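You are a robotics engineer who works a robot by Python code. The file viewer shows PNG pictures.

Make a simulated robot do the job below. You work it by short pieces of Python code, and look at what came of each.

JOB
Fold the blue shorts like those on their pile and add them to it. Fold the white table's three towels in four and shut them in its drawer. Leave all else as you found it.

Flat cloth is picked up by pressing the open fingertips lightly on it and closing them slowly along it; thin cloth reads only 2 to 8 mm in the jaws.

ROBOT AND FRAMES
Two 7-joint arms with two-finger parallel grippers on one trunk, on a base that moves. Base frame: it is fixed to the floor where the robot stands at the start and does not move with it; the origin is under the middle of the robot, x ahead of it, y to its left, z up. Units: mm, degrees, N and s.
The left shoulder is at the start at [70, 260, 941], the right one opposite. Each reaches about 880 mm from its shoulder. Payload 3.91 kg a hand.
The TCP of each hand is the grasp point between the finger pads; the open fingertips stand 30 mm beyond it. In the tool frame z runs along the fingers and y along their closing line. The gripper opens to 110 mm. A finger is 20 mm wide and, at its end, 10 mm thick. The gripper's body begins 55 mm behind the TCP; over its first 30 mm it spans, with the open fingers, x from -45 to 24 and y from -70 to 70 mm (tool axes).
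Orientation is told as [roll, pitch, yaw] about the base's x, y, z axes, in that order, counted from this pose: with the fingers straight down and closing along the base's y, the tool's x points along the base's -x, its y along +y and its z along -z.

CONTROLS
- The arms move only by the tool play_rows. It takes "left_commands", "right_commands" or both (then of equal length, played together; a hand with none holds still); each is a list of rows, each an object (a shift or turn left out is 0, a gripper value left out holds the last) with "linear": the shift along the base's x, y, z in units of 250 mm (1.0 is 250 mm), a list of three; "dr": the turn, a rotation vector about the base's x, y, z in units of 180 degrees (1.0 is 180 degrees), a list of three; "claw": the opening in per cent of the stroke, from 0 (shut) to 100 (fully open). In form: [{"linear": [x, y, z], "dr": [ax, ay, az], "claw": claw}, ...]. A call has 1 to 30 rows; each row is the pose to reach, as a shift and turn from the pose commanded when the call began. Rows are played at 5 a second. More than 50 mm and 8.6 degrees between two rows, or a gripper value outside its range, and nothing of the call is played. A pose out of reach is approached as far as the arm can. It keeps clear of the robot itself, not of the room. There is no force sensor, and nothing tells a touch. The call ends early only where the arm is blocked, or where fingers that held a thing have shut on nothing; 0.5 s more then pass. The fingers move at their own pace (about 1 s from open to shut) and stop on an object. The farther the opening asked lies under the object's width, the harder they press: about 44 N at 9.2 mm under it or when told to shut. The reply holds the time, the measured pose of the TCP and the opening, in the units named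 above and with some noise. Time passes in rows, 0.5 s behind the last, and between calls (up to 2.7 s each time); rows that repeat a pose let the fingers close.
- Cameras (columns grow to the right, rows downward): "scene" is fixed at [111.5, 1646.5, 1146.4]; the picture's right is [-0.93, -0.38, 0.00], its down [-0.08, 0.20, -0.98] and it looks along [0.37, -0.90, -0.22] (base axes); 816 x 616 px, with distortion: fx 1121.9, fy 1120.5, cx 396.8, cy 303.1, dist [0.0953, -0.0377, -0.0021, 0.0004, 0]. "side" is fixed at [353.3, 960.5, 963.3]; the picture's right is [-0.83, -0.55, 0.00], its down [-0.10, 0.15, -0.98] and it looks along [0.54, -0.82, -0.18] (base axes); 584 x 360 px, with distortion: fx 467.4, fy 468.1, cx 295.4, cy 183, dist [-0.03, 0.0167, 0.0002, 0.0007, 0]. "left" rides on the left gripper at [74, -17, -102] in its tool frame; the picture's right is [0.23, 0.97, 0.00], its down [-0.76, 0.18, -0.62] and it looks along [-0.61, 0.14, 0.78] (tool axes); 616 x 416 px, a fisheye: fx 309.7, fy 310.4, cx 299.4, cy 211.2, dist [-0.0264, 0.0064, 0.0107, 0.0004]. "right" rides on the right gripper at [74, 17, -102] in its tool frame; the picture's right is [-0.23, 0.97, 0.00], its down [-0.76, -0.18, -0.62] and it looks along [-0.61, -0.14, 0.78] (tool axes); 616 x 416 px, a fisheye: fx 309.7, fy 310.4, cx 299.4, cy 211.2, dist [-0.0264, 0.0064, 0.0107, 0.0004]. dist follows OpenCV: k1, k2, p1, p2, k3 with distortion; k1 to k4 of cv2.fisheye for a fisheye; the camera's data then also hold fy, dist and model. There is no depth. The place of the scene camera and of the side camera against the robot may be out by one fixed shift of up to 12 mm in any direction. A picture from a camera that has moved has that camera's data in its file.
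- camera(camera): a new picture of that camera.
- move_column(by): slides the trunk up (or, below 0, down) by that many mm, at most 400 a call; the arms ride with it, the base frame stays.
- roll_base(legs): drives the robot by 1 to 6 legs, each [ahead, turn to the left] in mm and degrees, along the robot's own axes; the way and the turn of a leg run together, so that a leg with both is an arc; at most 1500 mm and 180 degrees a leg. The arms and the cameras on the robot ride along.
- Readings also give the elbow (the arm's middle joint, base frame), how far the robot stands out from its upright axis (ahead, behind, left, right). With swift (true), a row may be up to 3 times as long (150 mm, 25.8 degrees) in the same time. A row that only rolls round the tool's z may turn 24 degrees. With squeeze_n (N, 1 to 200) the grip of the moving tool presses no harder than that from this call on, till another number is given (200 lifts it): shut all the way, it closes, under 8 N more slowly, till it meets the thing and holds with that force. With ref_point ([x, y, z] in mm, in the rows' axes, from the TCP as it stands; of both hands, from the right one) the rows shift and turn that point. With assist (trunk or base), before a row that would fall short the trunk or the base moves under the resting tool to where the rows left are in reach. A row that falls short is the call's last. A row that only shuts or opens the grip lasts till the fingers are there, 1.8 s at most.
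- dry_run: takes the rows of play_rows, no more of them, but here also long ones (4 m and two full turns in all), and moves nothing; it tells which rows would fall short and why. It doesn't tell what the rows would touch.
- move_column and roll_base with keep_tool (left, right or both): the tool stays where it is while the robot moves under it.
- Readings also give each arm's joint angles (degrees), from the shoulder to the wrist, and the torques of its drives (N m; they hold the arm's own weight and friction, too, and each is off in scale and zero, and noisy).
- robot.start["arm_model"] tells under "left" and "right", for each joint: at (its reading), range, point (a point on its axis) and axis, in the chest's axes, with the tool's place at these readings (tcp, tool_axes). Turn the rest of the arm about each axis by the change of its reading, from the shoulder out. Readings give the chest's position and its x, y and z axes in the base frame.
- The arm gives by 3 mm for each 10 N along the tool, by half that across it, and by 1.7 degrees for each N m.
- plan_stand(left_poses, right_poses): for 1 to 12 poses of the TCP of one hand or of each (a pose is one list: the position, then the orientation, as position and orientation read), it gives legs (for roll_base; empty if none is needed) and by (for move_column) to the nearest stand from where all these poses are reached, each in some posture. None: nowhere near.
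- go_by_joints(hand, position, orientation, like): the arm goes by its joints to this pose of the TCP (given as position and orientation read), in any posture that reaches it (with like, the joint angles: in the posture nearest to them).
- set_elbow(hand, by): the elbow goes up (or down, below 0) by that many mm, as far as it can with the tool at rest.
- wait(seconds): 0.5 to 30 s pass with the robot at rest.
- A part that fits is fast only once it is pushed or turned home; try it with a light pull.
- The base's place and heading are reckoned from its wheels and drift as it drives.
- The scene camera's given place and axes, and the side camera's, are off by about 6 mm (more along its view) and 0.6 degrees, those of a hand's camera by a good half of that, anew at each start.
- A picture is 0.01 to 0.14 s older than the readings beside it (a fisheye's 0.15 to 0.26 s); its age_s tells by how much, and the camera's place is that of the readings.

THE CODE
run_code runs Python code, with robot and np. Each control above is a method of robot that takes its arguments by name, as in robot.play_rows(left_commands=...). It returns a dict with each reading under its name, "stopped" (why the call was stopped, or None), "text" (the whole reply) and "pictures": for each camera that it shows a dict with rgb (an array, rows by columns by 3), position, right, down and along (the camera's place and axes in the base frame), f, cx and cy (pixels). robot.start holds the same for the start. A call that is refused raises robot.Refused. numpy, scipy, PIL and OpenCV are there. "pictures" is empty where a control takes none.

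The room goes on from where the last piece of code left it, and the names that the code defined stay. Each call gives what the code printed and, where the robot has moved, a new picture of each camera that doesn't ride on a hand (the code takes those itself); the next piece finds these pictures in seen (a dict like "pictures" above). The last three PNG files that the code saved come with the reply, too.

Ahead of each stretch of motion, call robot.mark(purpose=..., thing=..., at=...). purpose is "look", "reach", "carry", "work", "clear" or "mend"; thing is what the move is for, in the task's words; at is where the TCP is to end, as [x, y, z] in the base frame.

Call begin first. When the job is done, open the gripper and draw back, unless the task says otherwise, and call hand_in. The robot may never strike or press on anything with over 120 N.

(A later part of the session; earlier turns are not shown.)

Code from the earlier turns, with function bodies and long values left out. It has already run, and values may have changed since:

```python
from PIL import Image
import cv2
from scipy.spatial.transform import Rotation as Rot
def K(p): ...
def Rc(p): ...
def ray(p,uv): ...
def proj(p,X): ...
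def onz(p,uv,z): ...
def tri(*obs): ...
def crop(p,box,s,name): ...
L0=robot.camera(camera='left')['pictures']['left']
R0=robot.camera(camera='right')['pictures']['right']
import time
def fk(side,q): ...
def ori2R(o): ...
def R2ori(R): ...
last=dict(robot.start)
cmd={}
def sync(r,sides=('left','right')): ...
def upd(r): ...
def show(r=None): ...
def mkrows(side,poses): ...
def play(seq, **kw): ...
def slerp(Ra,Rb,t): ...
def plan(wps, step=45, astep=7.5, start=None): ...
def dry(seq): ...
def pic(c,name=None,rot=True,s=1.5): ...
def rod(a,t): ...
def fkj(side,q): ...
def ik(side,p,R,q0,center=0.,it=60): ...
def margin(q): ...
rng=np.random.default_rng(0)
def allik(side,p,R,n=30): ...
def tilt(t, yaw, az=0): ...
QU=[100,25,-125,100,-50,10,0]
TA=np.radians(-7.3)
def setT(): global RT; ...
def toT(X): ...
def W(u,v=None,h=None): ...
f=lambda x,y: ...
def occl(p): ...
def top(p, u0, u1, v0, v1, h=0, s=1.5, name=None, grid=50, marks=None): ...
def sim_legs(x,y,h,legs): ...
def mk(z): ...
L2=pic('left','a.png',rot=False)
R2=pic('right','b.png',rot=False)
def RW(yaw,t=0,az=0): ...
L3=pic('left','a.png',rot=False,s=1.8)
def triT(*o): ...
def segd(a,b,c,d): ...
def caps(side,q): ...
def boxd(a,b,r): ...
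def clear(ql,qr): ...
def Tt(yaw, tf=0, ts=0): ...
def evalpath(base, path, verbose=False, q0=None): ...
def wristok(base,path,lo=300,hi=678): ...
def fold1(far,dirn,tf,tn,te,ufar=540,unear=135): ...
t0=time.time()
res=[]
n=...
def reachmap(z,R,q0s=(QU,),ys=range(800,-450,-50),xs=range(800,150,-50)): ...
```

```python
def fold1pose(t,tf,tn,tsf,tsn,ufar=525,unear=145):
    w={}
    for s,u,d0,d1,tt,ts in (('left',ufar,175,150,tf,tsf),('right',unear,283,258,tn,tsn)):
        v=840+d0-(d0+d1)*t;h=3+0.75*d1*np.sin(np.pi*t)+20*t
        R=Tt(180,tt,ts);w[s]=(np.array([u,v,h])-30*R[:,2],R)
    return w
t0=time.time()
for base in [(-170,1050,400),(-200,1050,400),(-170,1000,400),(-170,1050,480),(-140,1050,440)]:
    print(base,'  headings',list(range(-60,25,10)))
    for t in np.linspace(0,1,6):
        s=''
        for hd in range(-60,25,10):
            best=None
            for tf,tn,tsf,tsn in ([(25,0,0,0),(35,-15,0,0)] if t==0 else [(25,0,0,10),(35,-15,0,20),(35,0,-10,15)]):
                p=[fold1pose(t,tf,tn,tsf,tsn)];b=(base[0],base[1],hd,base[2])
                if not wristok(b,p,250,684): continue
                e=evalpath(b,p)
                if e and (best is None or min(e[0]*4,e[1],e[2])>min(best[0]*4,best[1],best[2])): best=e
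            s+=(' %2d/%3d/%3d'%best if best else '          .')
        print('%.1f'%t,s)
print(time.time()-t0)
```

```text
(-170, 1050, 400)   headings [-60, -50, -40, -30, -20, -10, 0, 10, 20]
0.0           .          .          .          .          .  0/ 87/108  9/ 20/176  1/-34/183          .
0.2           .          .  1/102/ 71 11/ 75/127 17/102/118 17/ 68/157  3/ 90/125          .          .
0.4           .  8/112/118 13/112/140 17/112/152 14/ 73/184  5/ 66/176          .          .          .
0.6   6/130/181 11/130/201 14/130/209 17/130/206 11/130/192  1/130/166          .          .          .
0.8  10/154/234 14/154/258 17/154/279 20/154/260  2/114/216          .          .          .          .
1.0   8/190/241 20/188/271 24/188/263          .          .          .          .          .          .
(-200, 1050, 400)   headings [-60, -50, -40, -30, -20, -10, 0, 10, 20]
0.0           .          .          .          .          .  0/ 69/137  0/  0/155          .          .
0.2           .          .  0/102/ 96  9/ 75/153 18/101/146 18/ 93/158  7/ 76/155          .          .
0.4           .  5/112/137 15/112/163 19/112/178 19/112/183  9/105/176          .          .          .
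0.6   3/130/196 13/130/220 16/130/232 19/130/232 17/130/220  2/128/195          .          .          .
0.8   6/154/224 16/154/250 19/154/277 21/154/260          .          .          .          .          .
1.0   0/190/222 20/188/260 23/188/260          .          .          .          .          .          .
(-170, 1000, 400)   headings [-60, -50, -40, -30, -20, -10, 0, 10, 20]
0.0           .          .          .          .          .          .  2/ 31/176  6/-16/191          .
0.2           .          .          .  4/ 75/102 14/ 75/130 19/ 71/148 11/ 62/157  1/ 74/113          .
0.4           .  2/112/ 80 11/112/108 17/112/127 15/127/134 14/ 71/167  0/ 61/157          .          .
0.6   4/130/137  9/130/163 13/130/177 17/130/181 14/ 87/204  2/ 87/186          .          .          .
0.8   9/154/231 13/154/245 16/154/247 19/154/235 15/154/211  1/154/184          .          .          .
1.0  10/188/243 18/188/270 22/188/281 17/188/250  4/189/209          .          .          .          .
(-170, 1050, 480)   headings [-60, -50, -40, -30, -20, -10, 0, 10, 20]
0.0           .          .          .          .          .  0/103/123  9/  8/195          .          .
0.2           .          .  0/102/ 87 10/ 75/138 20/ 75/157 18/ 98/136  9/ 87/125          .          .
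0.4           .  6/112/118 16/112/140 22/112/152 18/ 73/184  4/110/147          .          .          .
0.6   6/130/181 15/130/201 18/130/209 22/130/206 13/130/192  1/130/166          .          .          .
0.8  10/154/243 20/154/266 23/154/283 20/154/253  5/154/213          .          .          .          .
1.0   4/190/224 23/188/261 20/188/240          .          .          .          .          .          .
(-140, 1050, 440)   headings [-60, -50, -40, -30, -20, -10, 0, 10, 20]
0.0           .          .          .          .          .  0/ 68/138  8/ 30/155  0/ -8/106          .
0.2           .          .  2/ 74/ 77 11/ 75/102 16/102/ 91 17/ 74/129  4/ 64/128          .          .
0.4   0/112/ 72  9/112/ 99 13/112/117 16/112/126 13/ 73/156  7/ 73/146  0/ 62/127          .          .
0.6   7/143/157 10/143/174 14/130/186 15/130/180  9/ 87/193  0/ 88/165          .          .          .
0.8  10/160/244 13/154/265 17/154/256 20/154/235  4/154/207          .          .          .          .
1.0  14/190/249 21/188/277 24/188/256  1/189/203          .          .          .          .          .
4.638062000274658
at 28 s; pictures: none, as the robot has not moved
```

```python
def toolcam(side):
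    sg=1 if side=='left' else -1
    return
def camtool(p,r,side):
    R=ori2R(r[side+'_orientation']);P=np.array(r[side+'_position'])
    q=dict(p);q['position']=R.T@(p['position']-P)
    for k in('right','down','along'): q[k]=R.T@p[k]
    return q
rl=robot.camera(camera='left');rr=robot.camera(camera='right');print(rl.keys())
CT={'left':camtool(rl['pictures']['left'],rl,'left'),'right':camtool(rr['pictures']['right'],rr,'right')}
for s,p,nm in (('left',L3,'a.png'),('right',R2,'b.png')):
    print({k:v for k,v in CT[s].items() if k!='rgb'})
    im=cv2.resize((np.clip(p['rgb']/255*1.4,0,1)**.7*255).astype(np.uint8),None,fx=3,fy=3,interpolation=cv2.INTER_CUBIC)
    for x in(-10,10):
        for y in(-65,-55,55,65):
            uv=(proj(CT[s],[x,y,30])+.5)*3;cv2.circle(im,(int(uv[0]),int(uv[1])),2,(255,0,0),-1)
    Image.fromarray(im[300:750,400:1450]).save(nm)
res=[]
for i in range(1500):
    b=(rng.uniform(-220,-150),rng.uniform(1000,1120),rng.uniform(-15,10),rng.uniform(350,520));a=(rng.uniform(15,40),rng.uniform(-20,10))
    p=[fold1pose(t,*a,0,ts) for t,ts in((0,0),(.3,8))]
    if not wristok(b,p,250,680): continue
    e=evalpath(b,p)
    if e: res.append((min(e[0]*5,e[1],e[2]),np.round(b),np.round(a),np.round(e)))
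res.sort(key=lambda x:-x[0])
for x in res[:12]: print(x[1:])
```

```text
dict_keys(['stopped', 'text', 'taken', 'pictures'])
Traceback (most recent call last):
  File "code22", line 11, in <module>
    CT={'left':camtool(rl['pictures']['left'],rl,'left'),'right':camtool(rr['pictures']['right'],rr,'right')}
               ~~~~~~~^^^^^^^^^^^^^^^^^^^^^^^^^^^^^^^^^^
  File "code22", line 6, in camtool
    R=ori2R(r[side+'_orientation']);P=np.array(r[side+'_position'])
            ~^^^^^^^^^^^^^^^^^^^^^
KeyError: 'left_orientation'
at 28 s; pictures: none, as the robot has not moved
```

```python
print(rl['taken'],rl['text'])
CT={'left':camtool(L0,robot.start,'left'),'right':camtool(R0,robot.start,'right')}
for s,p,nm in (('left',L3,'a.png'),('right',R2,'b.png')):
    print({k:v for k,v in CT[s].items() if k!='rgb'})
    im=cv2.resize((np.clip(p['rgb']/255*1.4,0,1)**.7*255).astype(np.uint8),None,fx=3,fy=3,interpolation=cv2.INTER_CUBIC)
    for x in(-10,10):
        for y in(-65,-55,55,65):
            uv=(proj(CT[s],[x,y,30])+.5)*3;cv2.circle(im,(int(uv[0]),int(uv[1])),2,(255,0,0),-1)
    Image.fromarray(im[300:750,400:1450]).save(nm)
res=[]
for i in range(1500):
    b=(rng.uniform(-220,-150),rng.uniform(1000,1120),rng.uniform(-15,10),rng.uniform(350,520));a=(rng.uniform(15,40),rng.uniform(-20,10))
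    p=[fold1pose(t,*a,0,ts) for t,ts in((0,0),(.3,8))]
    if not wristok(b,p,250,680): continue
    e=evalpath(b,p)
    if e: res.append((min(e[0]*5,e[1],e[2]),np.round(b),np.round(a),np.round(e)))
res.sort(key=lambda x:-x[0])
for x in res[:12]: print(x[1:])
```

```text
taken
{'position': array([  74.1,  -17.2, -101.9]), 'right': array([ 0.2,  1. , -0. ]), 'down': array([-0.8,  0.2, -0.6]), 'along': array([-0.6,  0.1,  0.8]), 'f': 309.7, 'cx': 299.4, 'cy': 211.2, 'fy': 310.4, 'dist': array([-0.,  0.,  0.,  0.]), 'model': 'fisheye', 'age_s': 0.24}
{'position': array([  74. ,   17.1, -102.1]), 'right': array([-0.2,  1. , -0. ]), 'down': array([-0.8, -0.2, -0.6]), 'along': array([-0.6, -0.1,  0.8]), 'f': 309.7, 'cx': 299.4, 'cy': 211.2, 'fy': 310.4, 'dist': array([-0.,  0.,  0.,  0.]), 'model': 'fisheye', 'age_s': 0.198}
(array([-160., 1073.,   -6.,  435.]), array([ 39., -16.]), array([  6.,  35., 156.]))
(array([-177., 1089.,   -9.,  403.]), array([ 40., -12.]), array([  6.,  41., 167.]))
(array([-157., 1078.,   -7.,  481.]), array([35., -7.]), array([  5.,  60., 140.]))
(array([-170., 1041.,   -3.,  351.]), array([ 38., -10.]), array([  5.,  45., 149.]))
(array([-155., 1058.,   -6.,  517.]), array([ 37., -11.]), array([  5.,  43., 149.]))
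(array([-150., 1047.,   -4.,  496.]), array([37., -9.]), array([  4.,  50., 133.]))
(array([-218., 1118.,  -12.,  446.]), array([38., -2.]), array([  4.,  43., 176.]))
(array([-186., 1022.,   -2.,  354.]), array([ 38., -16.]), array([  4.,  20., 177.]))
(array([-179., 1119.,  -14.,  467.]), array([ 29., -17.]), array([  4.,  52., 191.]))
(array([-160., 1046.,   -4.,  510.]), array([ 40., -10.]), array([  4.,  41., 148.]))
(array([-175., 1104.,  -12.,  492.]), array([39.,  4.]), array([  4.,  71., 127.]))
(array([-179., 1109.,  -13.,  511.]), array([31.,  9.]), array([  4.,  91., 124.]))
at 28 s; pictures: a.png, b.png
```

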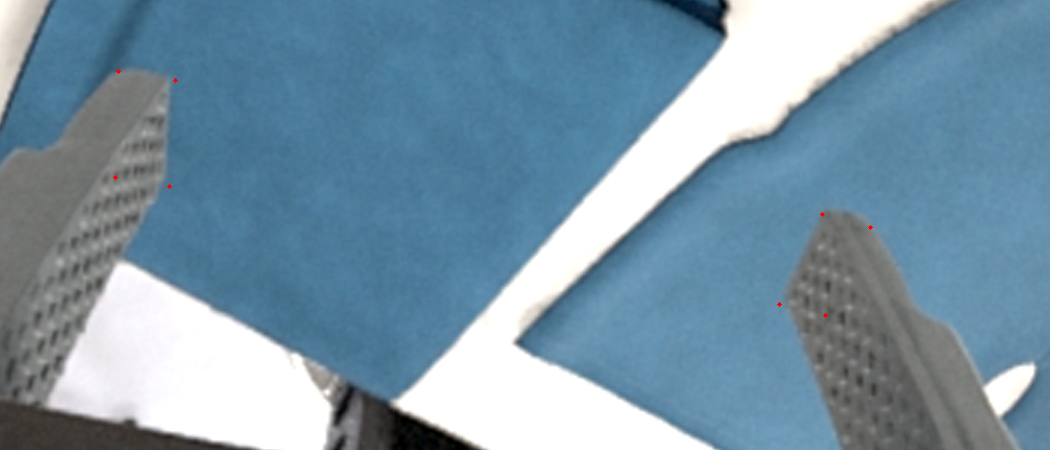

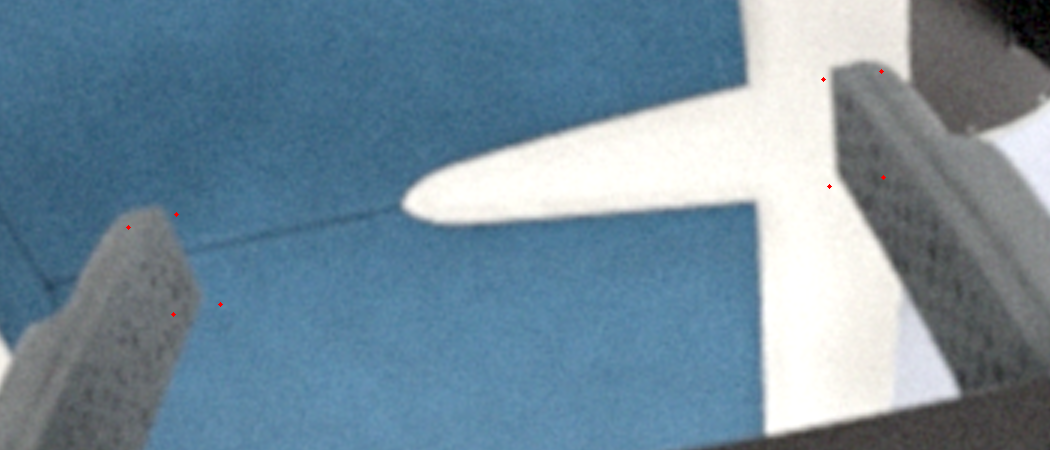

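```python
def baseT():
    c=np.array(last['chest position']);ax=np.array(last['chest axes'])[0]
    t=toT(c);return (t[0],t[1],np.degrees(np.arctan2(ax[1],ax[0])-TA),t[2])
def Rz(d): return rod(np.array([0,0,1.]),np.radians(d))
def emul(base,wps):
    # wps in table frame as if the chest stood at base -> world waypoints for the present stand
    b0=baseT();R=Rz(b0[2]-base[2]);out=[]
    for w in wps:
        o={}
        for k,v in w.items():
            if k in('left','right'):
                p=R@(np.array(v[0],float)-[base[0],base[1],base[3]])+[b0[0],b0[1],b0[3]]
                o[k]=(W(p),RT@R@v[1])+tuple(v[2:])
            else:o[k]=v
        out.append(o)
    return out
def TW(wps): return emul(baseT(),wps)
def up(w,d): return {s:(np.array(v[0])+[0,0,d],)+tuple(v[1:]) for s,v in w.items() if s in('left','right')}
print(np.round(baseT(),1))
for b,a in [((-165,1070,-6,430),(36,-12)),((-165,1070,-6,430),(32,0)),((-165,1090,-9,430),(35,-5)),((-165,1070,-5,350),(35,-8)),((-180,1110,-12,430),(35,-5))]:
    w0=fold1pose(0,*a,0,0)
    print(b,a);dry(plan(emul(b,[up(w0,100),w0,fold1pose(.15,*a,0,4),fold1pose(.35,*a,0,8)])))
```

```text
[-308.2  956.9    0.   348.9]
(-165, 1070, -6, 430) (36, -12)
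23 rows; every row is in reach
(-165, 1070, -6, 430) (32, 0)
23 rows; every row is in reach
(-165, 1090, -9, 430) (35, -5)
24 rows; every row is in reach
(-165, 1070, -5, 350) (35, -8)
23 rows; every row is in reach
(-180, 1110, -12, 430) (35, -5)
24 rows; every row is in reach
at 28 s; pictures: scene, side
```

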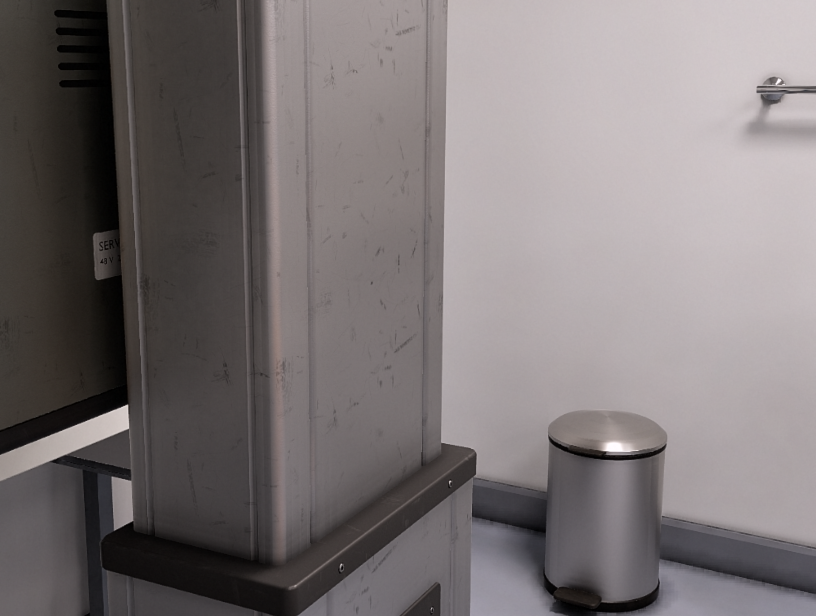

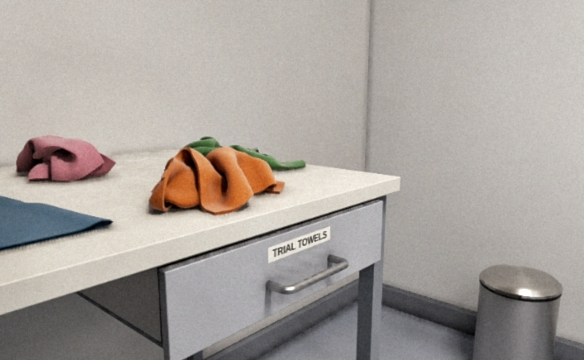

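```python
def withhd(b,h): return (b[0],b[1],h,b[3])
for b,a,tm,h2 in [((-165,1065,-5,349),(32,0),.4,-40),((-165,1065,-5,349),(32,0),.5,-40),((-175,1060,-5,349),(32,0),.35,-35)]:
    w0=fold1pose(0,*a,0,0);wm=fold1pose(tm,*a,0,10)
    wps=emul(b,[up(w0,100),w0,wm])
    for h in np.linspace(b[2],h2,4)[1:]: wps+=emul(withhd(b,h),[wm])
    b2=withhd(b,h2);wps+=emul(b2,[fold1pose(.75,*a,0,25),fold1pose(1,*a,5,35)])
    print(b,tm,h2);dry(plan(wps,step=60,astep=12))
b2=(-165,1065,-40,349)
def P2(pl,Rl,pr,Rr): return {'left':(np.array(pl)-30*Rl[:,2],Rl),'right':(np.array(pr)-30*Rr[:,2],Rr)}
g=P2([295,820,0],Tt(-90),[295,580,0],Tt(90,0,-20))
lift=P2([295,820,300],Tt(-90),[295,580,300],Tt(90,0,-20))
dry(plan(emul(b2,[up(g,100),g,lift]),step=60,astep=12))
evalpath(b2,[g,lift],True)
b3=(-165,1065,50,349)
l1=P2([60,1470,330],Tt(0),[300,1470,330],Tt(180,20,0));l2=P2([60,1215,60],Tt(0),[300,1215,60],Tt(180,0,0))
evalpath(b3,[l1,l2],True)
```

```text
(-165, 1065, -5, 349) 0.4 -40
32 rows; left hand would fall short: row 22, 23, 24 (row 22: joint 6 at its end (1 is at the shoulder); short by 41.0 mm and 3.0 degrees; another posture of the arm reaches the last pose; with assist the robot looks for a place from which the rows are in reach)
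(-165, 1065, -5, 349) 0.5 -40
32 rows; left hand would fall short: row 14, 15, 23, 24 (row 14: joint 2 at its end (1 is at the shoulder); short by 4.0 mm and 0.0 degrees; another posture of the arm reaches the last pose; with assist the robot looks for a place from which the rows are in reach)
right hand would fall short: row 14, 15 (row 14: joint 3, 4 at its end (1 is at the shoulder); short by 19.0 mm and 2.0 degrees; another posture of the arm reaches the last pose; with assist the robot looks for a place from which the rows are in reach)
(-175, 1060, -5, 349) 0.35 -35
32 rows; left hand would fall short: row 29, 30 (row 29: joint 3 at its end (1 is at the shoulder); short by 20.0 mm and 1.0 degrees; another posture of the arm reaches the last pose; with assist the robot looks for a place from which the rows are in reach)
17 rows; right hand would fall short: row 17 (row 17: the arm would meet the robot's body; short by 19.0 mm and 0.0 degrees; the last pose is in reach with the trunk moved by 50.0 mm; with assist the robot looks for a place from which the rows are in reach)
{'left': array([  96.,   13., -112.,   97.,  -69.,    3.,  123.]), 'right': array([  92.,  -12., -121.,   44.,  -75.,    5.,   19.])} 0.0 65 244
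{'left': array([ 135.,   10., -116.,   93.,  -72.,   44.,  119.]), 'right': array([ 123.,  -22., -147.,   36.,  -82.,   53.,    5.])} 0.9 54 182
{'left': array([ 140.,   11., -109.,  101.,  -72.,   46.,  129.]), 'right': array([ 136.,  -11., -133.,   66.,  -77.,   44.,   22.])} 0.0 63 174
{'left': array([ 94., -19., -92., 116., -84.,   4., 172.]), 'right': array([ 110.,   39., -118.,  130.,  -69.,    2.,   48.])} 16.9 125 47
at 28 s; pictures: scene, side
```

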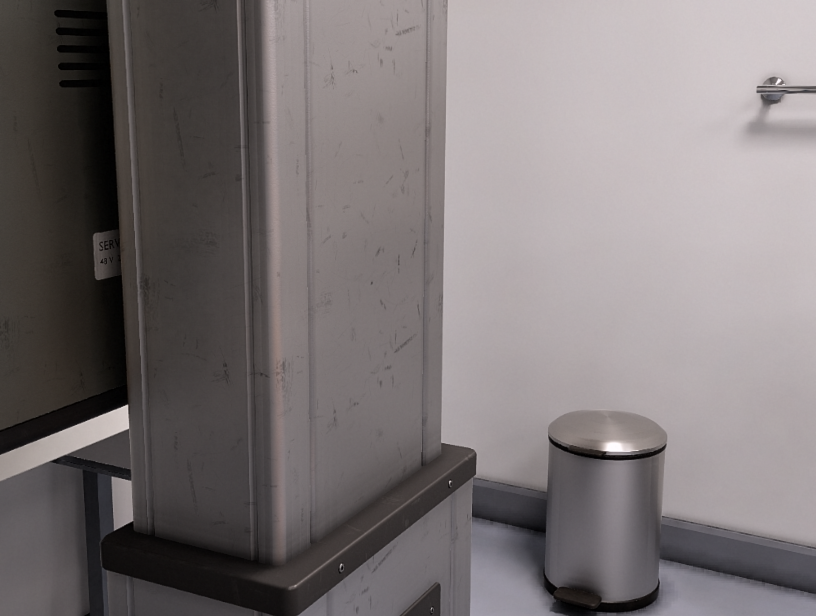

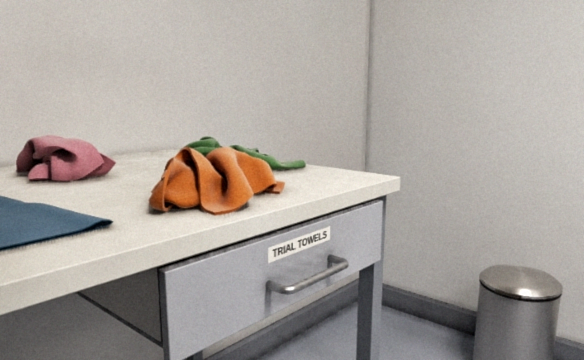

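```python
for b,a,tm,leg,te in [((-175,1065,-5,349),(33,0),.37,(45,-33),0),((-175,1065,-5,400),(33,0),.37,(45,-33),5),((-175,1065,-5,400),(36,0),.4,(55,-33),10)]:
    w0=fold1pose(0,*a,0,0);wm=fold1pose(tm,*a,0,10)
    wps=emul(b,[up(w0,100),w0,wm])
    for k in (1/3,2/3,1):
        b2=sim_legs(*b[:3],[(leg[0]*k,leg[1]*k)])+(b[3],);wps+=emul(b2,[wm])
    wps+=emul(b2,[fold1pose(.7,*a,0,25),fold1pose(1,*a,te,35)])
    print(b,tm,np.round(b2));dry(plan(wps,step=70,astep=14))
```

```text
(-175, 1065, -5, 349) 0.37 [-134. 1049.  -38.  349.]
26 rows; left hand would fall short: row 18, 19, 20, 21, 22 (row 18: joint 6 at its end (1 is at the shoulder); short by 50.0 mm and 4.0 degrees; another posture of the arm reaches the last pose; with assist the robot looks for a place from which the rows are in reach)
(-175, 1065, -5, 400) 0.37 [-134. 1049.  -38.  400.]
26 rows; left hand would fall short: row 19 (row 19: joint 6 at its end (1 is at the shoulder); short by 8.0 mm and 1.0 degrees; another posture of the arm reaches the last pose; with assist the robot looks for a place from which the rows are in reach)
(-175, 1065, -5, 400) 0.4 [-125. 1045.  -38.  400.]
27 rows; left hand would fall short: row 20 (row 20: joint 6 at its end (1 is at the shoulder); short by 11.0 mm and 1.0 degrees; another posture of the arm reaches the last pose; with assist the robot looks for a place from which the rows are in reach)
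at 28 s; pictures: scene, side
```

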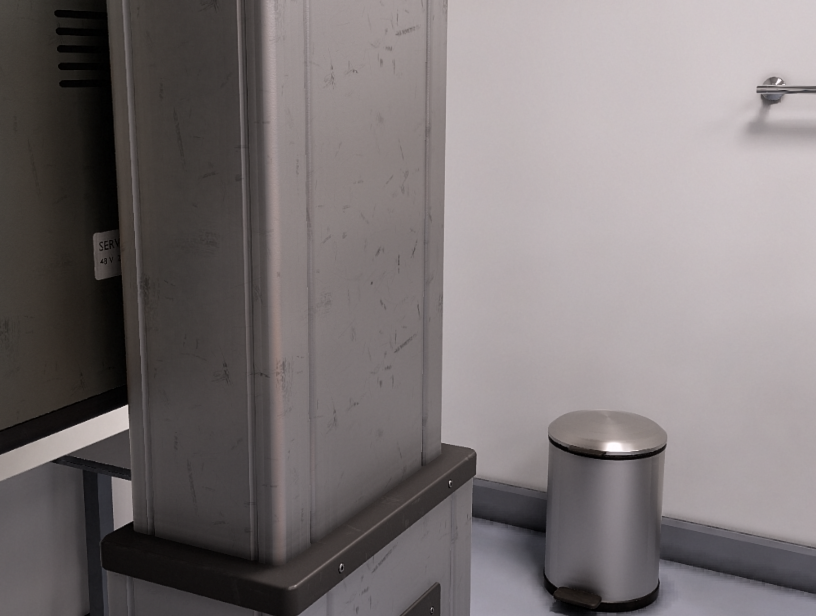

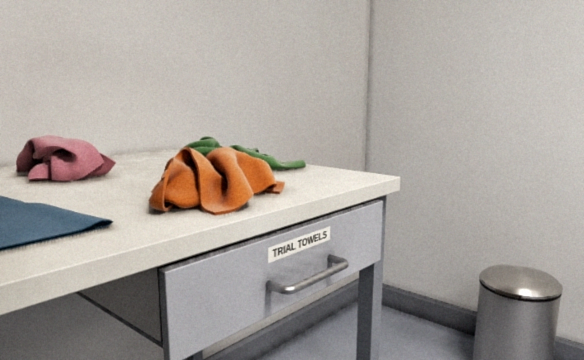

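```python
for b,a,tm,leg,te in [((-170,1065,-5,440),(35,0),.37,(45,-33),5),((-170,1065,-5,470),(35,0),.37,(45,-33),5),((-170,1065,-5,440),(38,0),.4,(55,-33),10)]:
    w0=fold1pose(0,*a,0,0);wm=fold1pose(tm,*a,0,10)
    wps=emul(b,[up(w0,100),w0,wm])
    for k in (1/3,2/3,1):
        b2=sim_legs(*b[:3],[(leg[0]*k,leg[1]*k)])+(b[3],);wps+=emul(b2,[wm])
    wps+=emul(b2,[fold1pose(.7,*a,0,25),fold1pose(1,*a,te,35)])
    print(b,tm,np.round(b2));dry(plan(wps,step=65,astep=12))
```

```text
(-170, 1065, -5, 440) 0.37 [-129. 1049.  -38.  440.]
31 rows; left hand would fall short: row 30 (row 30: joint 2, 3 at its end (1 is at the shoulder); short by 13.0 mm and 0.0 degrees; another posture of the arm reaches the last pose; with assist the robot looks for a place from which the rows are in reach)
(-170, 1065, -5, 470) 0.37 [-129. 1049.  -38.  470.]
32 rows; every row is in reach
(-170, 1065, -5, 440) 0.4 [-120. 1045.  -38.  440.]
31 rows; every row is in reach
at 28 s; pictures: scene, side
```

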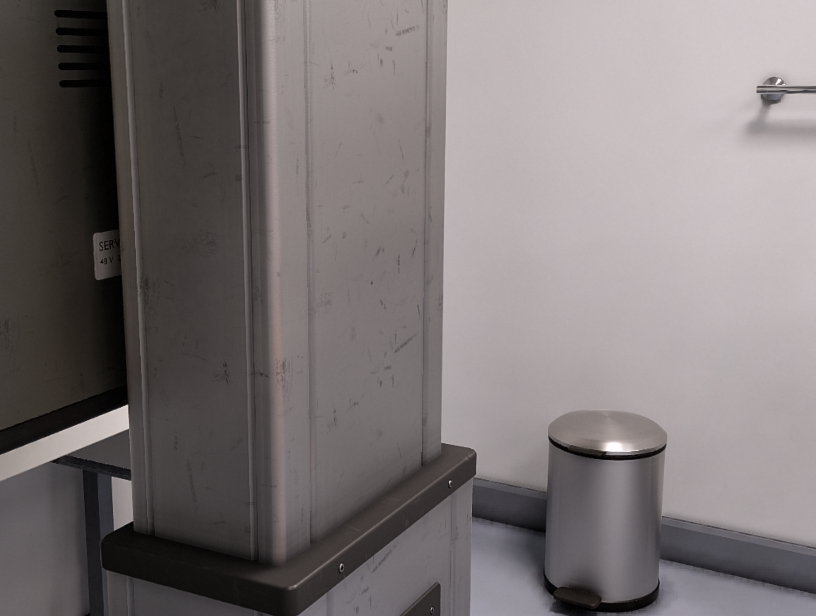

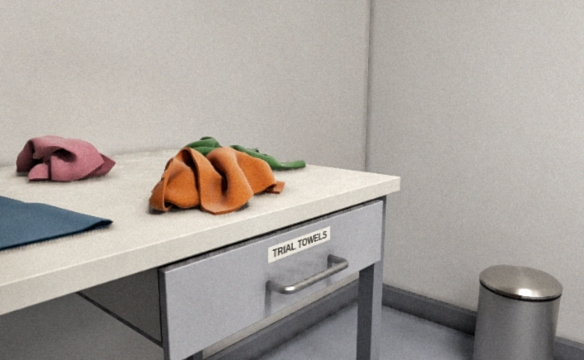

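```python
def check(sides=('left','right')):
    for s in sides:
        dp=np.array(last[s+'_position'])-cmd[s][0];da=np.degrees(Rot.from_matrix(ori2R(last[s+'_orientation'])@cmd[s][1].T).magnitude())
        if np.linalg.norm(dp)>5 or da>2: print('!! ',s,'off by',dp,round(da,1))
def tip(s):
    R=ori2R(last[s+'_orientation']);return toT(np.array(last[s+'_position'])+30*R[:,2])
def st():
    print('t',last['time_s'],'baseT',np.round(baseT(),1),'stopped',last.get('stopped'))
    for s in('left','right'): print(' ',s,'tip',tip(s),'w',last[s+'_gripper_width'],'q',np.round(last[s+'_joint angles']),'tq',last[s+'_joint torques'])
def mark(purpose,thing,atT): robot.mark(purpose=purpose,thing=thing,at=[float(round(x)) for x in W(atT)])
def ok(r): return 'every row is in reach' in r['text'] and 'short' not in r['text']
def go(wps,force=False,T=True,**kw):
    pk={k:kw.pop(k) for k in('step','astep') if k in kw}
    seq=plan(TW(wps) if T else wps,**pk)
    r=dry(seq)
    if not ok(r) and not force: raise RuntimeError('not in reach')
    r=play(seq,**kw);check(seq.keys());return r
def roll(legs,**kw):
    r=robot.roll_base(legs=[[float(round(a,1)),float(round(c,1))] for a,c in legs],**kw);upd(r);sync(r)
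    if r['stopped']: print(r['text'])
    return r
def column(by,**kw):
    r=robot.move_column(by=float(by),**kw);upd(r);sync(r)
    if r['stopped']: print(r['text'])
def legs_to(u,v,hd,back=False):
    b=baseT();a=np.degrees(np.arctan2(v-b[1],u-b[0]));d=np.hypot(u-b[0],v-b[1])
    wr=lambda x:(x+180)%360-180
    if back: a=wr(a+180);d=-d
    return [[0,wr(a-b[2])],[d,0],[0,wr(hd-a)]]
B1=(-170,1060,-5,455)
w0=fold1pose(0,35,0,0,0)
mark('reach','blue shorts',w0['right'][0])
column(105)
w=up(w0,230);w['right']=(w['right'][0]+[25,-30,0],w['right'][1],45);w['left']=w['left']+(45,)
go(emul(B1,[w]),T=False)
roll(legs_to(*B1[:3]));st()
L4=pic('left','a.png',rot=False);R4=pic('right','b.png',rot=False)
```

```text
13 rows; every row is in reach
t 37.7 baseT [-167.1 1058.7   -5.9  454.2] stopped None
  left tip [ 526.5 1003.1  233.8] w 50.0 q [ 111.   -7. -124.   75.  -58.   -6.   -2.] tq [29.18, 4.31, 6.54, -3.88, 0.27, -0.72, -0.31]
  right tip [ 173.  1086.3  233.1] w 49.9 q [ 125.  -14. -108.  115.  -52.   20.   35.] tq [17.52, 7.92, 6.56, -6.41, -0.11, 0.18, 0.12]
at 38 s; pictures: scene, side, a.png, b.png
```

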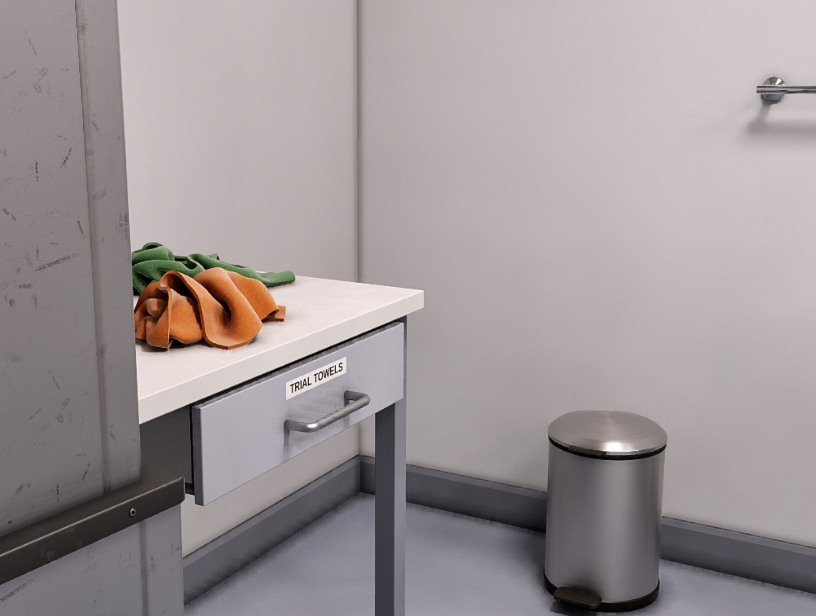

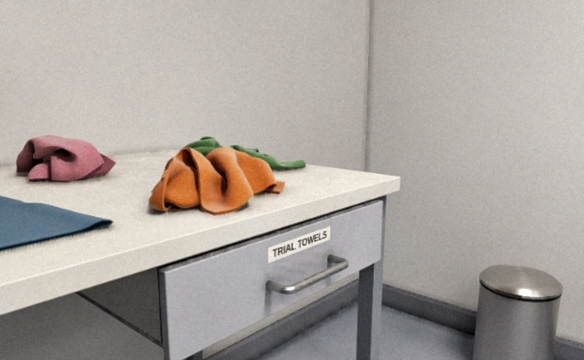

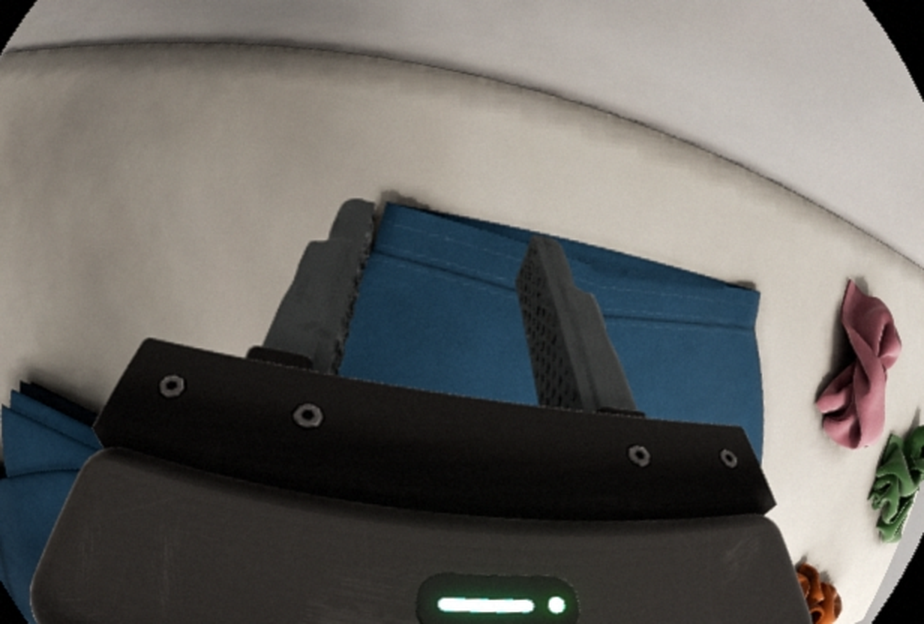

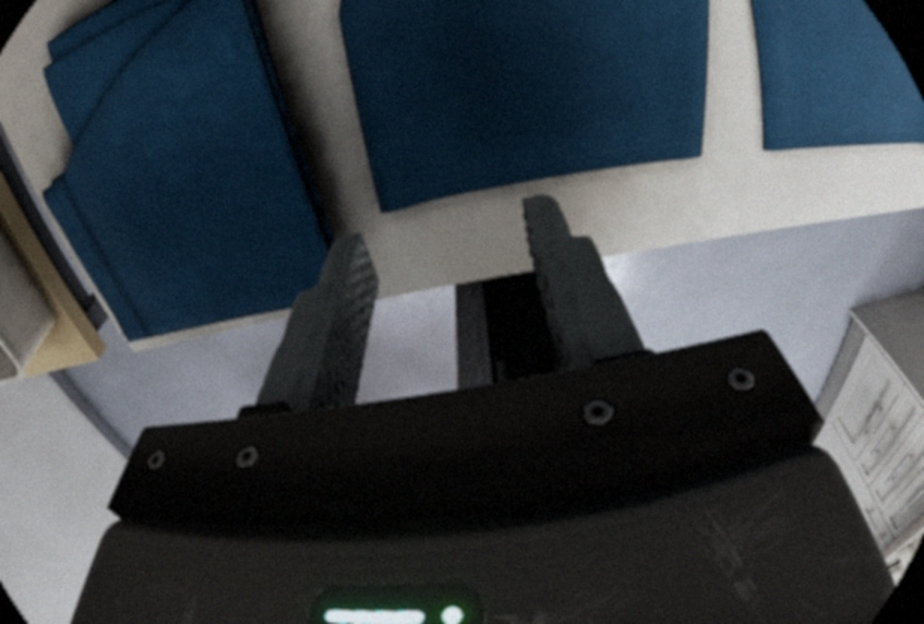

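```python
def bright(p,g=1.5):
    q=dict(p);q['rgb']=(np.clip(p['rgb']/255*g,0,1)**.7*255).astype(np.uint8);return q
_=top(bright(L4,1.3),400,720,590,1120,5,2,'a.png');_=top(bright(R4,1.3),-20,300,700,1520,3,1.4,'b.png')
print('waistL',toT(onz(L4,(385/1.5,203/1.5),798)),'waistR',toT(onz(L4,(759/1.5,291/1.5),798)))
print('hem',toT(onz(R4,[(381/1.5,212/1.5),(701/1.5,156/1.5),(764/1.5,149/1.5)],794)))
print(triT((L4,(385/1.5,203/1.5)),(L3,(963/1.8,107/1.8))),triT((L4,(759/1.5,291/1.5)),(L3,(1067/1.8,323/1.8)),(R2,(118/1.5,169/1.5))))
print(triT((R4,(381/1.5,212/1.5)),(L3,(550/1.8,385/1.8)),(L2,(334/1.5,143/1.5))))
```

```text
waistL [ 575.2 1034.3    7. ] waistR [572.9 633.5   7. ]
hem [[  92.6 1166.2    3. ]
 [  88.6  875.7    3. ]
 [  88.6  803.2    3. ]]
(array([ 574.4, 1034.3,   15.4]), [0.6, 0.4]) (array([573.4, 639.3,   9.9]), [1.4, 1.1, 1.0])
(array([  98. , 1162. ,   12.4]), [1.6, 1.8, 1.4])
at 38 s; pictures: a.png, b.png
```

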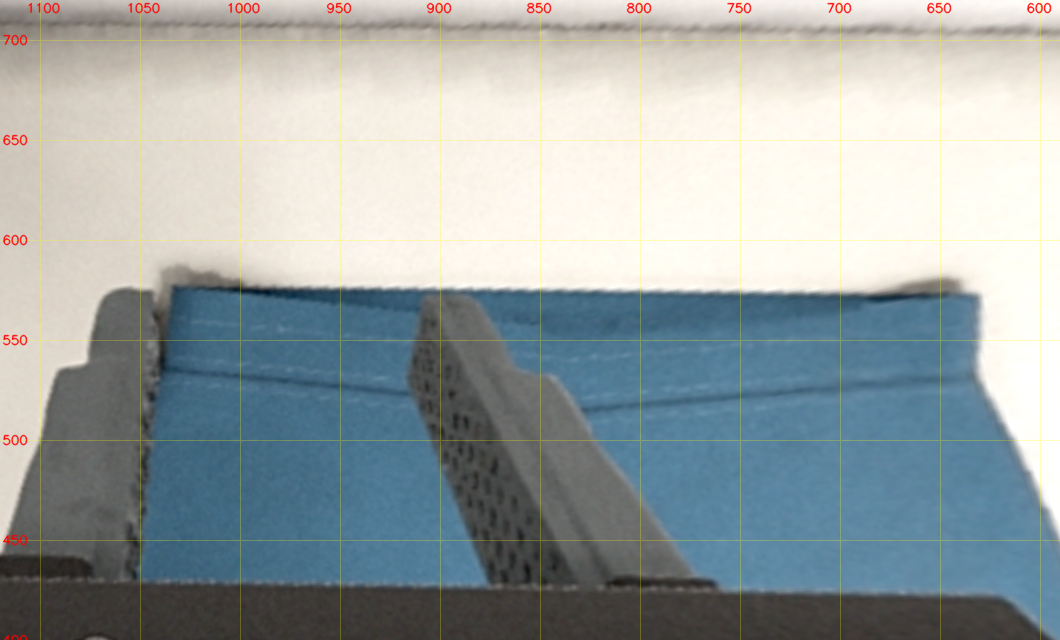

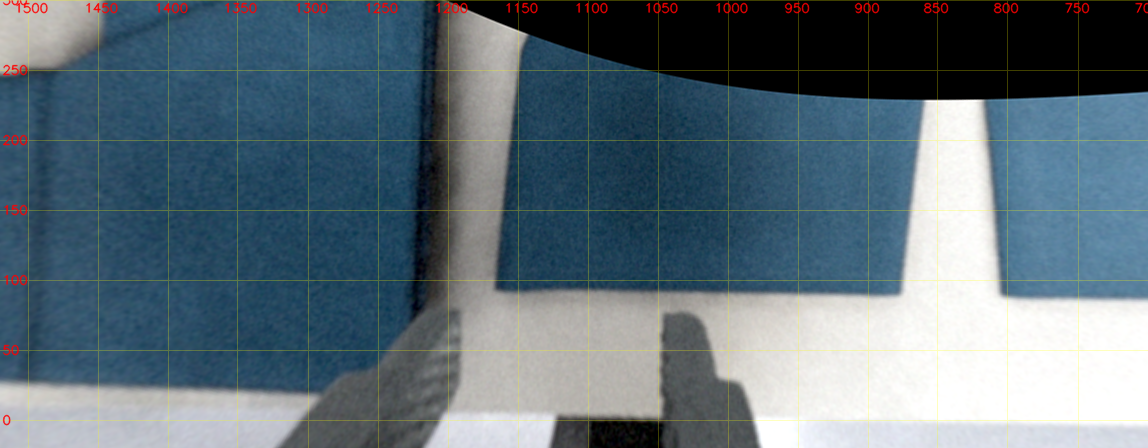

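```python
def H(p,R,c=None):
    return (np.array(p,float)-30*R[:,2],R,c)
RL=Tt(180,35,0);RR=Tt(180,0,0)
mark('reach','blue shorts',[145,1125,36])
go([{'left':H([535,1005,60],RL),'right':H([145,1125,55],RR)},{'left':H([535,1005,13],RL),'right':H([145,1125,7],RR),'step':20}]);st()
L5=pic('left','a.png',rot=False);R5=pic('right','b.png',rot=False)
```

```text
8 rows; every row is in reach
t 39.8 baseT [-169.4 1057.5   -5.8  454.4] stopped None
  left tip [ 534.4 1004.5   17. ] w 49.9 q [  81.   -8. -122.   53.  -48.  -23.  -18.] tq [24.73, -2.12, 4.82, -0.61, -0.07, 0.01, -0.39]
  right tip [ 145.  1124.4   11. ] w 49.9 q [  83.  -22. -116.   97.  -68.   -9.   23.] tq [14.37, -1.22, 5.7, -2.48, 0.43, 0.21, 0.17]
at 40 s; pictures: scene, side, a.png, b.png
```

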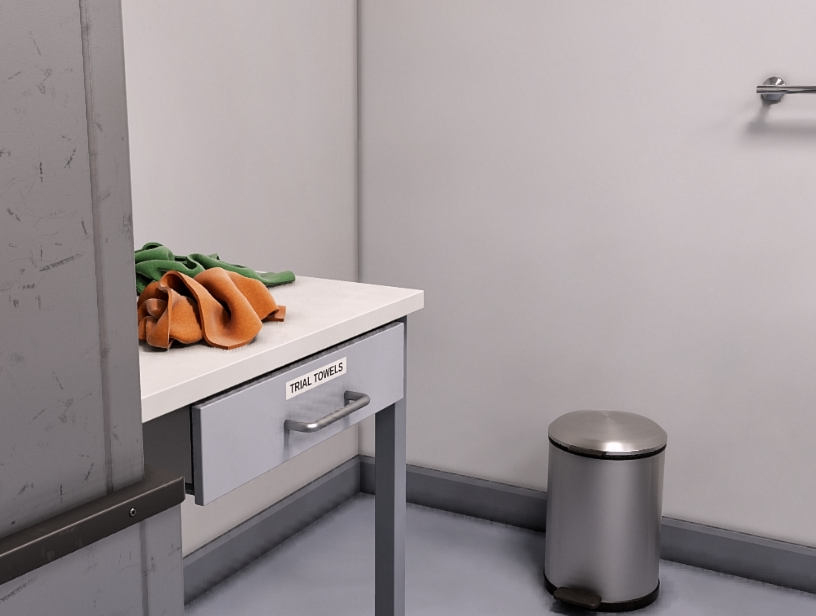

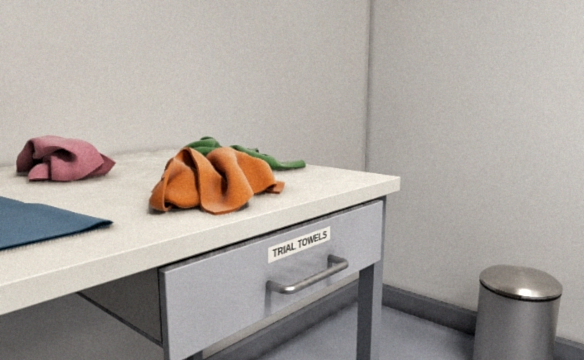

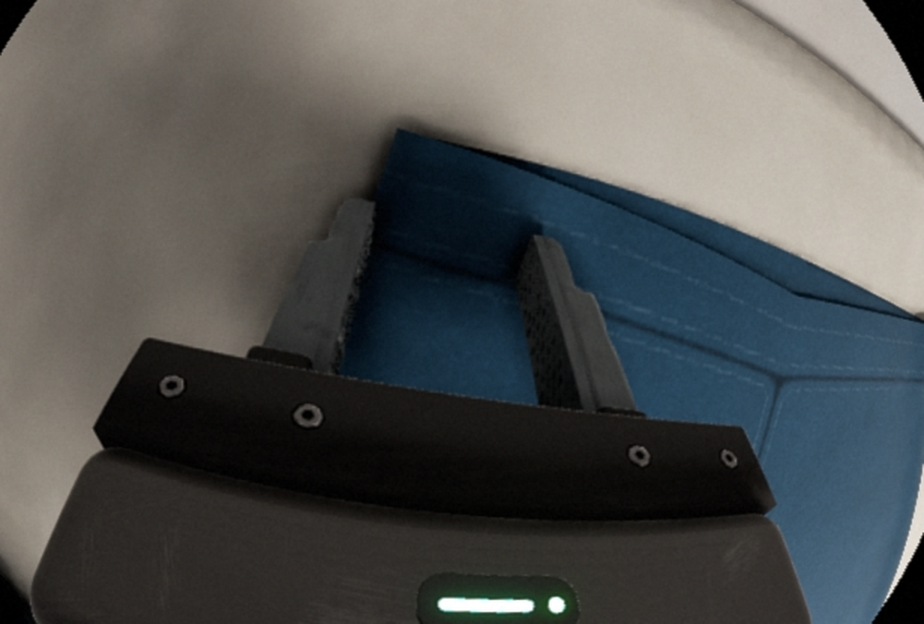

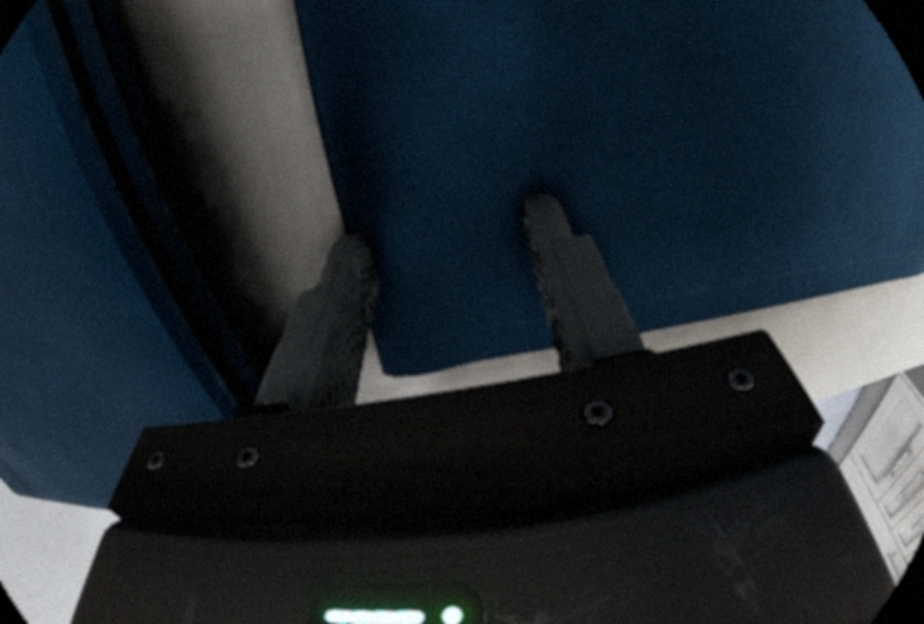

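```python
r=robot.wait(seconds=0.5);upd(r);st();print(r['text'])
print('waist corner',triT((L4,(385/1.5,203/1.5)),(L5,(397/1.5,128/1.5)),(L3,(963/1.8,107/1.8))))
print('seam T',triT((L5,(781/1.5,380/1.5)),(L3,(997/1.8,268/1.8))))
print('hem corner',triT((R4,(381/1.5,212/1.5)),(R5,(384/1.5,374/1.5))))
```

```text
t 40.4 baseT [-169.2 1057.6   -5.8  454. ] stopped None
  left tip [ 534.4 1004.3   17.1] w 49.9 q [  81.   -8. -122.   53.  -48.  -23.  -18.] tq [25.5, -1.39, 4.9, -1.02, 0.28, 0.16, -0.33]
  right tip [ 145.  1124.4   11. ] w 49.9 q [  83.  -22. -116.   97.  -68.   -9.   23.] tq [14.41, -0.9, 5.42, -2.5, 0.48, 0.08, 0.12]
time_s: 40.4
left_position: [1326.6, 1030.7, 832.6]
left_orientation: [0.4, 35.2, 172.7]
left_gripper_width: 49.9
left_joint angles: [81.2, -8.5, -122.4, 53.1, -48.5, -22.7, -18.4]
left_joint torques: [25.5, -1.39, 4.9, -1.02, 0.28, 0.16, -0.33]
left_elbow: [1117.0, 1246.0, 1172.0]
right_position: [972.6, 1197.0, 832.0]
right_orientation: [0.2, 0.2, 172.9]
right_gripper_width: 49.9
right_joint angles: [83.0, -22.4, -115.9, 97.0, -67.9, -9.2, 23.1]
right_joint torques: [14.41, -0.9, 5.42, -2.5, 0.48, 0.08, 0.12]
right_elbow: [1028.0, 991.0, 1190.0]
trunk travel left (down, up): [-755.0, 185.0]
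robot x, y, heading: [653.9, 1171.5, -13.1]
stands out: [720.0, 280.0, 320.0, 330.0]
chest position: [652.6, 1170.5, 1245.0]
chest axes: [[0.9738, -0.2273, 0.0015], [0.2273, 0.9738, 0.0001], [-0.0015, 0.0002, 1.0]]
waist corner (array([ 574.6, 1032. ,   11.9]), [1.8, 5.7, 1.1])
seam T (array([510.7, 849.5,  20.8]), [4.3, 1.6])
hem corner (array([  97.6, 1162.4,   14.9]), [0.5, 1.1])
at 40 s; pictures: scene, side
```

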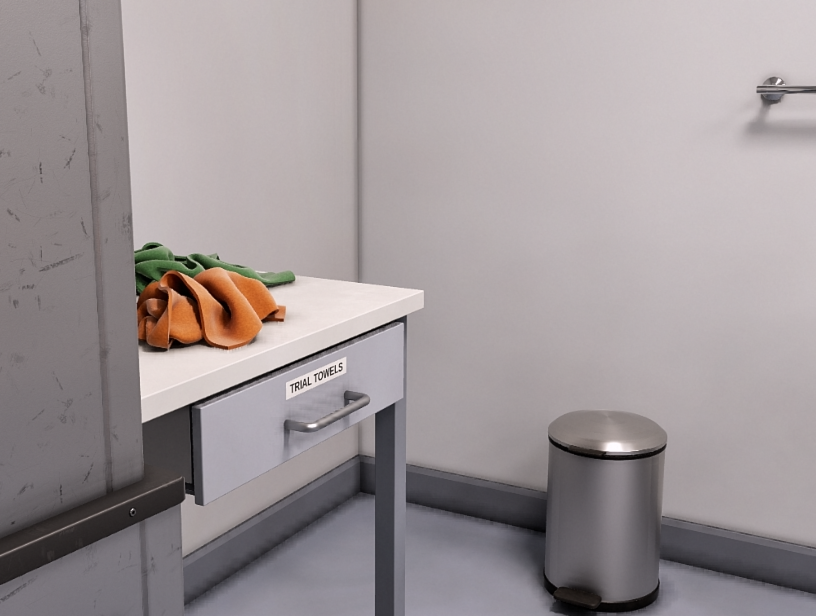

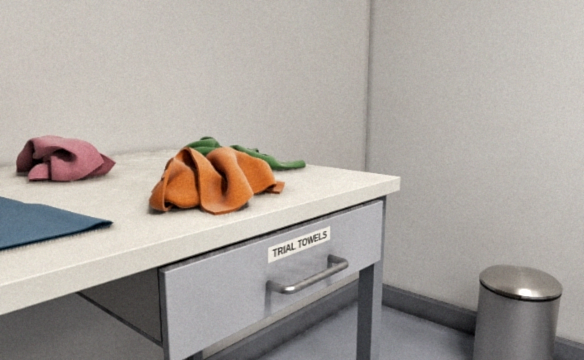

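```python
def grip(sides,vals,**kw):
    seq={s:[(cmd[s][0],cmd[s][1],v) for v in vals] for s in sides};return play(seq,**kw)
mark('work','blue shorts',[145,1125,40])
r=grip(['left','right'],[40,35,30,25,20,14,0,0]);st()
L6=pic('left');R6=pic('right')
crop(bright(L6),(150,40,500,300),3,'a.png');crop(bright(R6),(130,40,480,300),3,'b.png')
```

```text
t 47.8 baseT [-169.1 1057.2   -5.8  453.9] stopped None
  left tip [ 534.  1003.1   17.4] w 6.9 q [  81.   -9. -122.   53.  -49.  -23.  -18.] tq [24.5, 0.03, 4.39, -1.6, -0.28, -0.07, -0.25]
  right tip [ 144.7 1124.3   11.2] w 7.3 q [  83.  -22. -116.   97.  -68.  -10.   23.] tq [14.32, -0.74, 5.54, -2.52, 0.37, 0.2, 0.15]
at 48 s; pictures: scene, side, a.png, b.png
```

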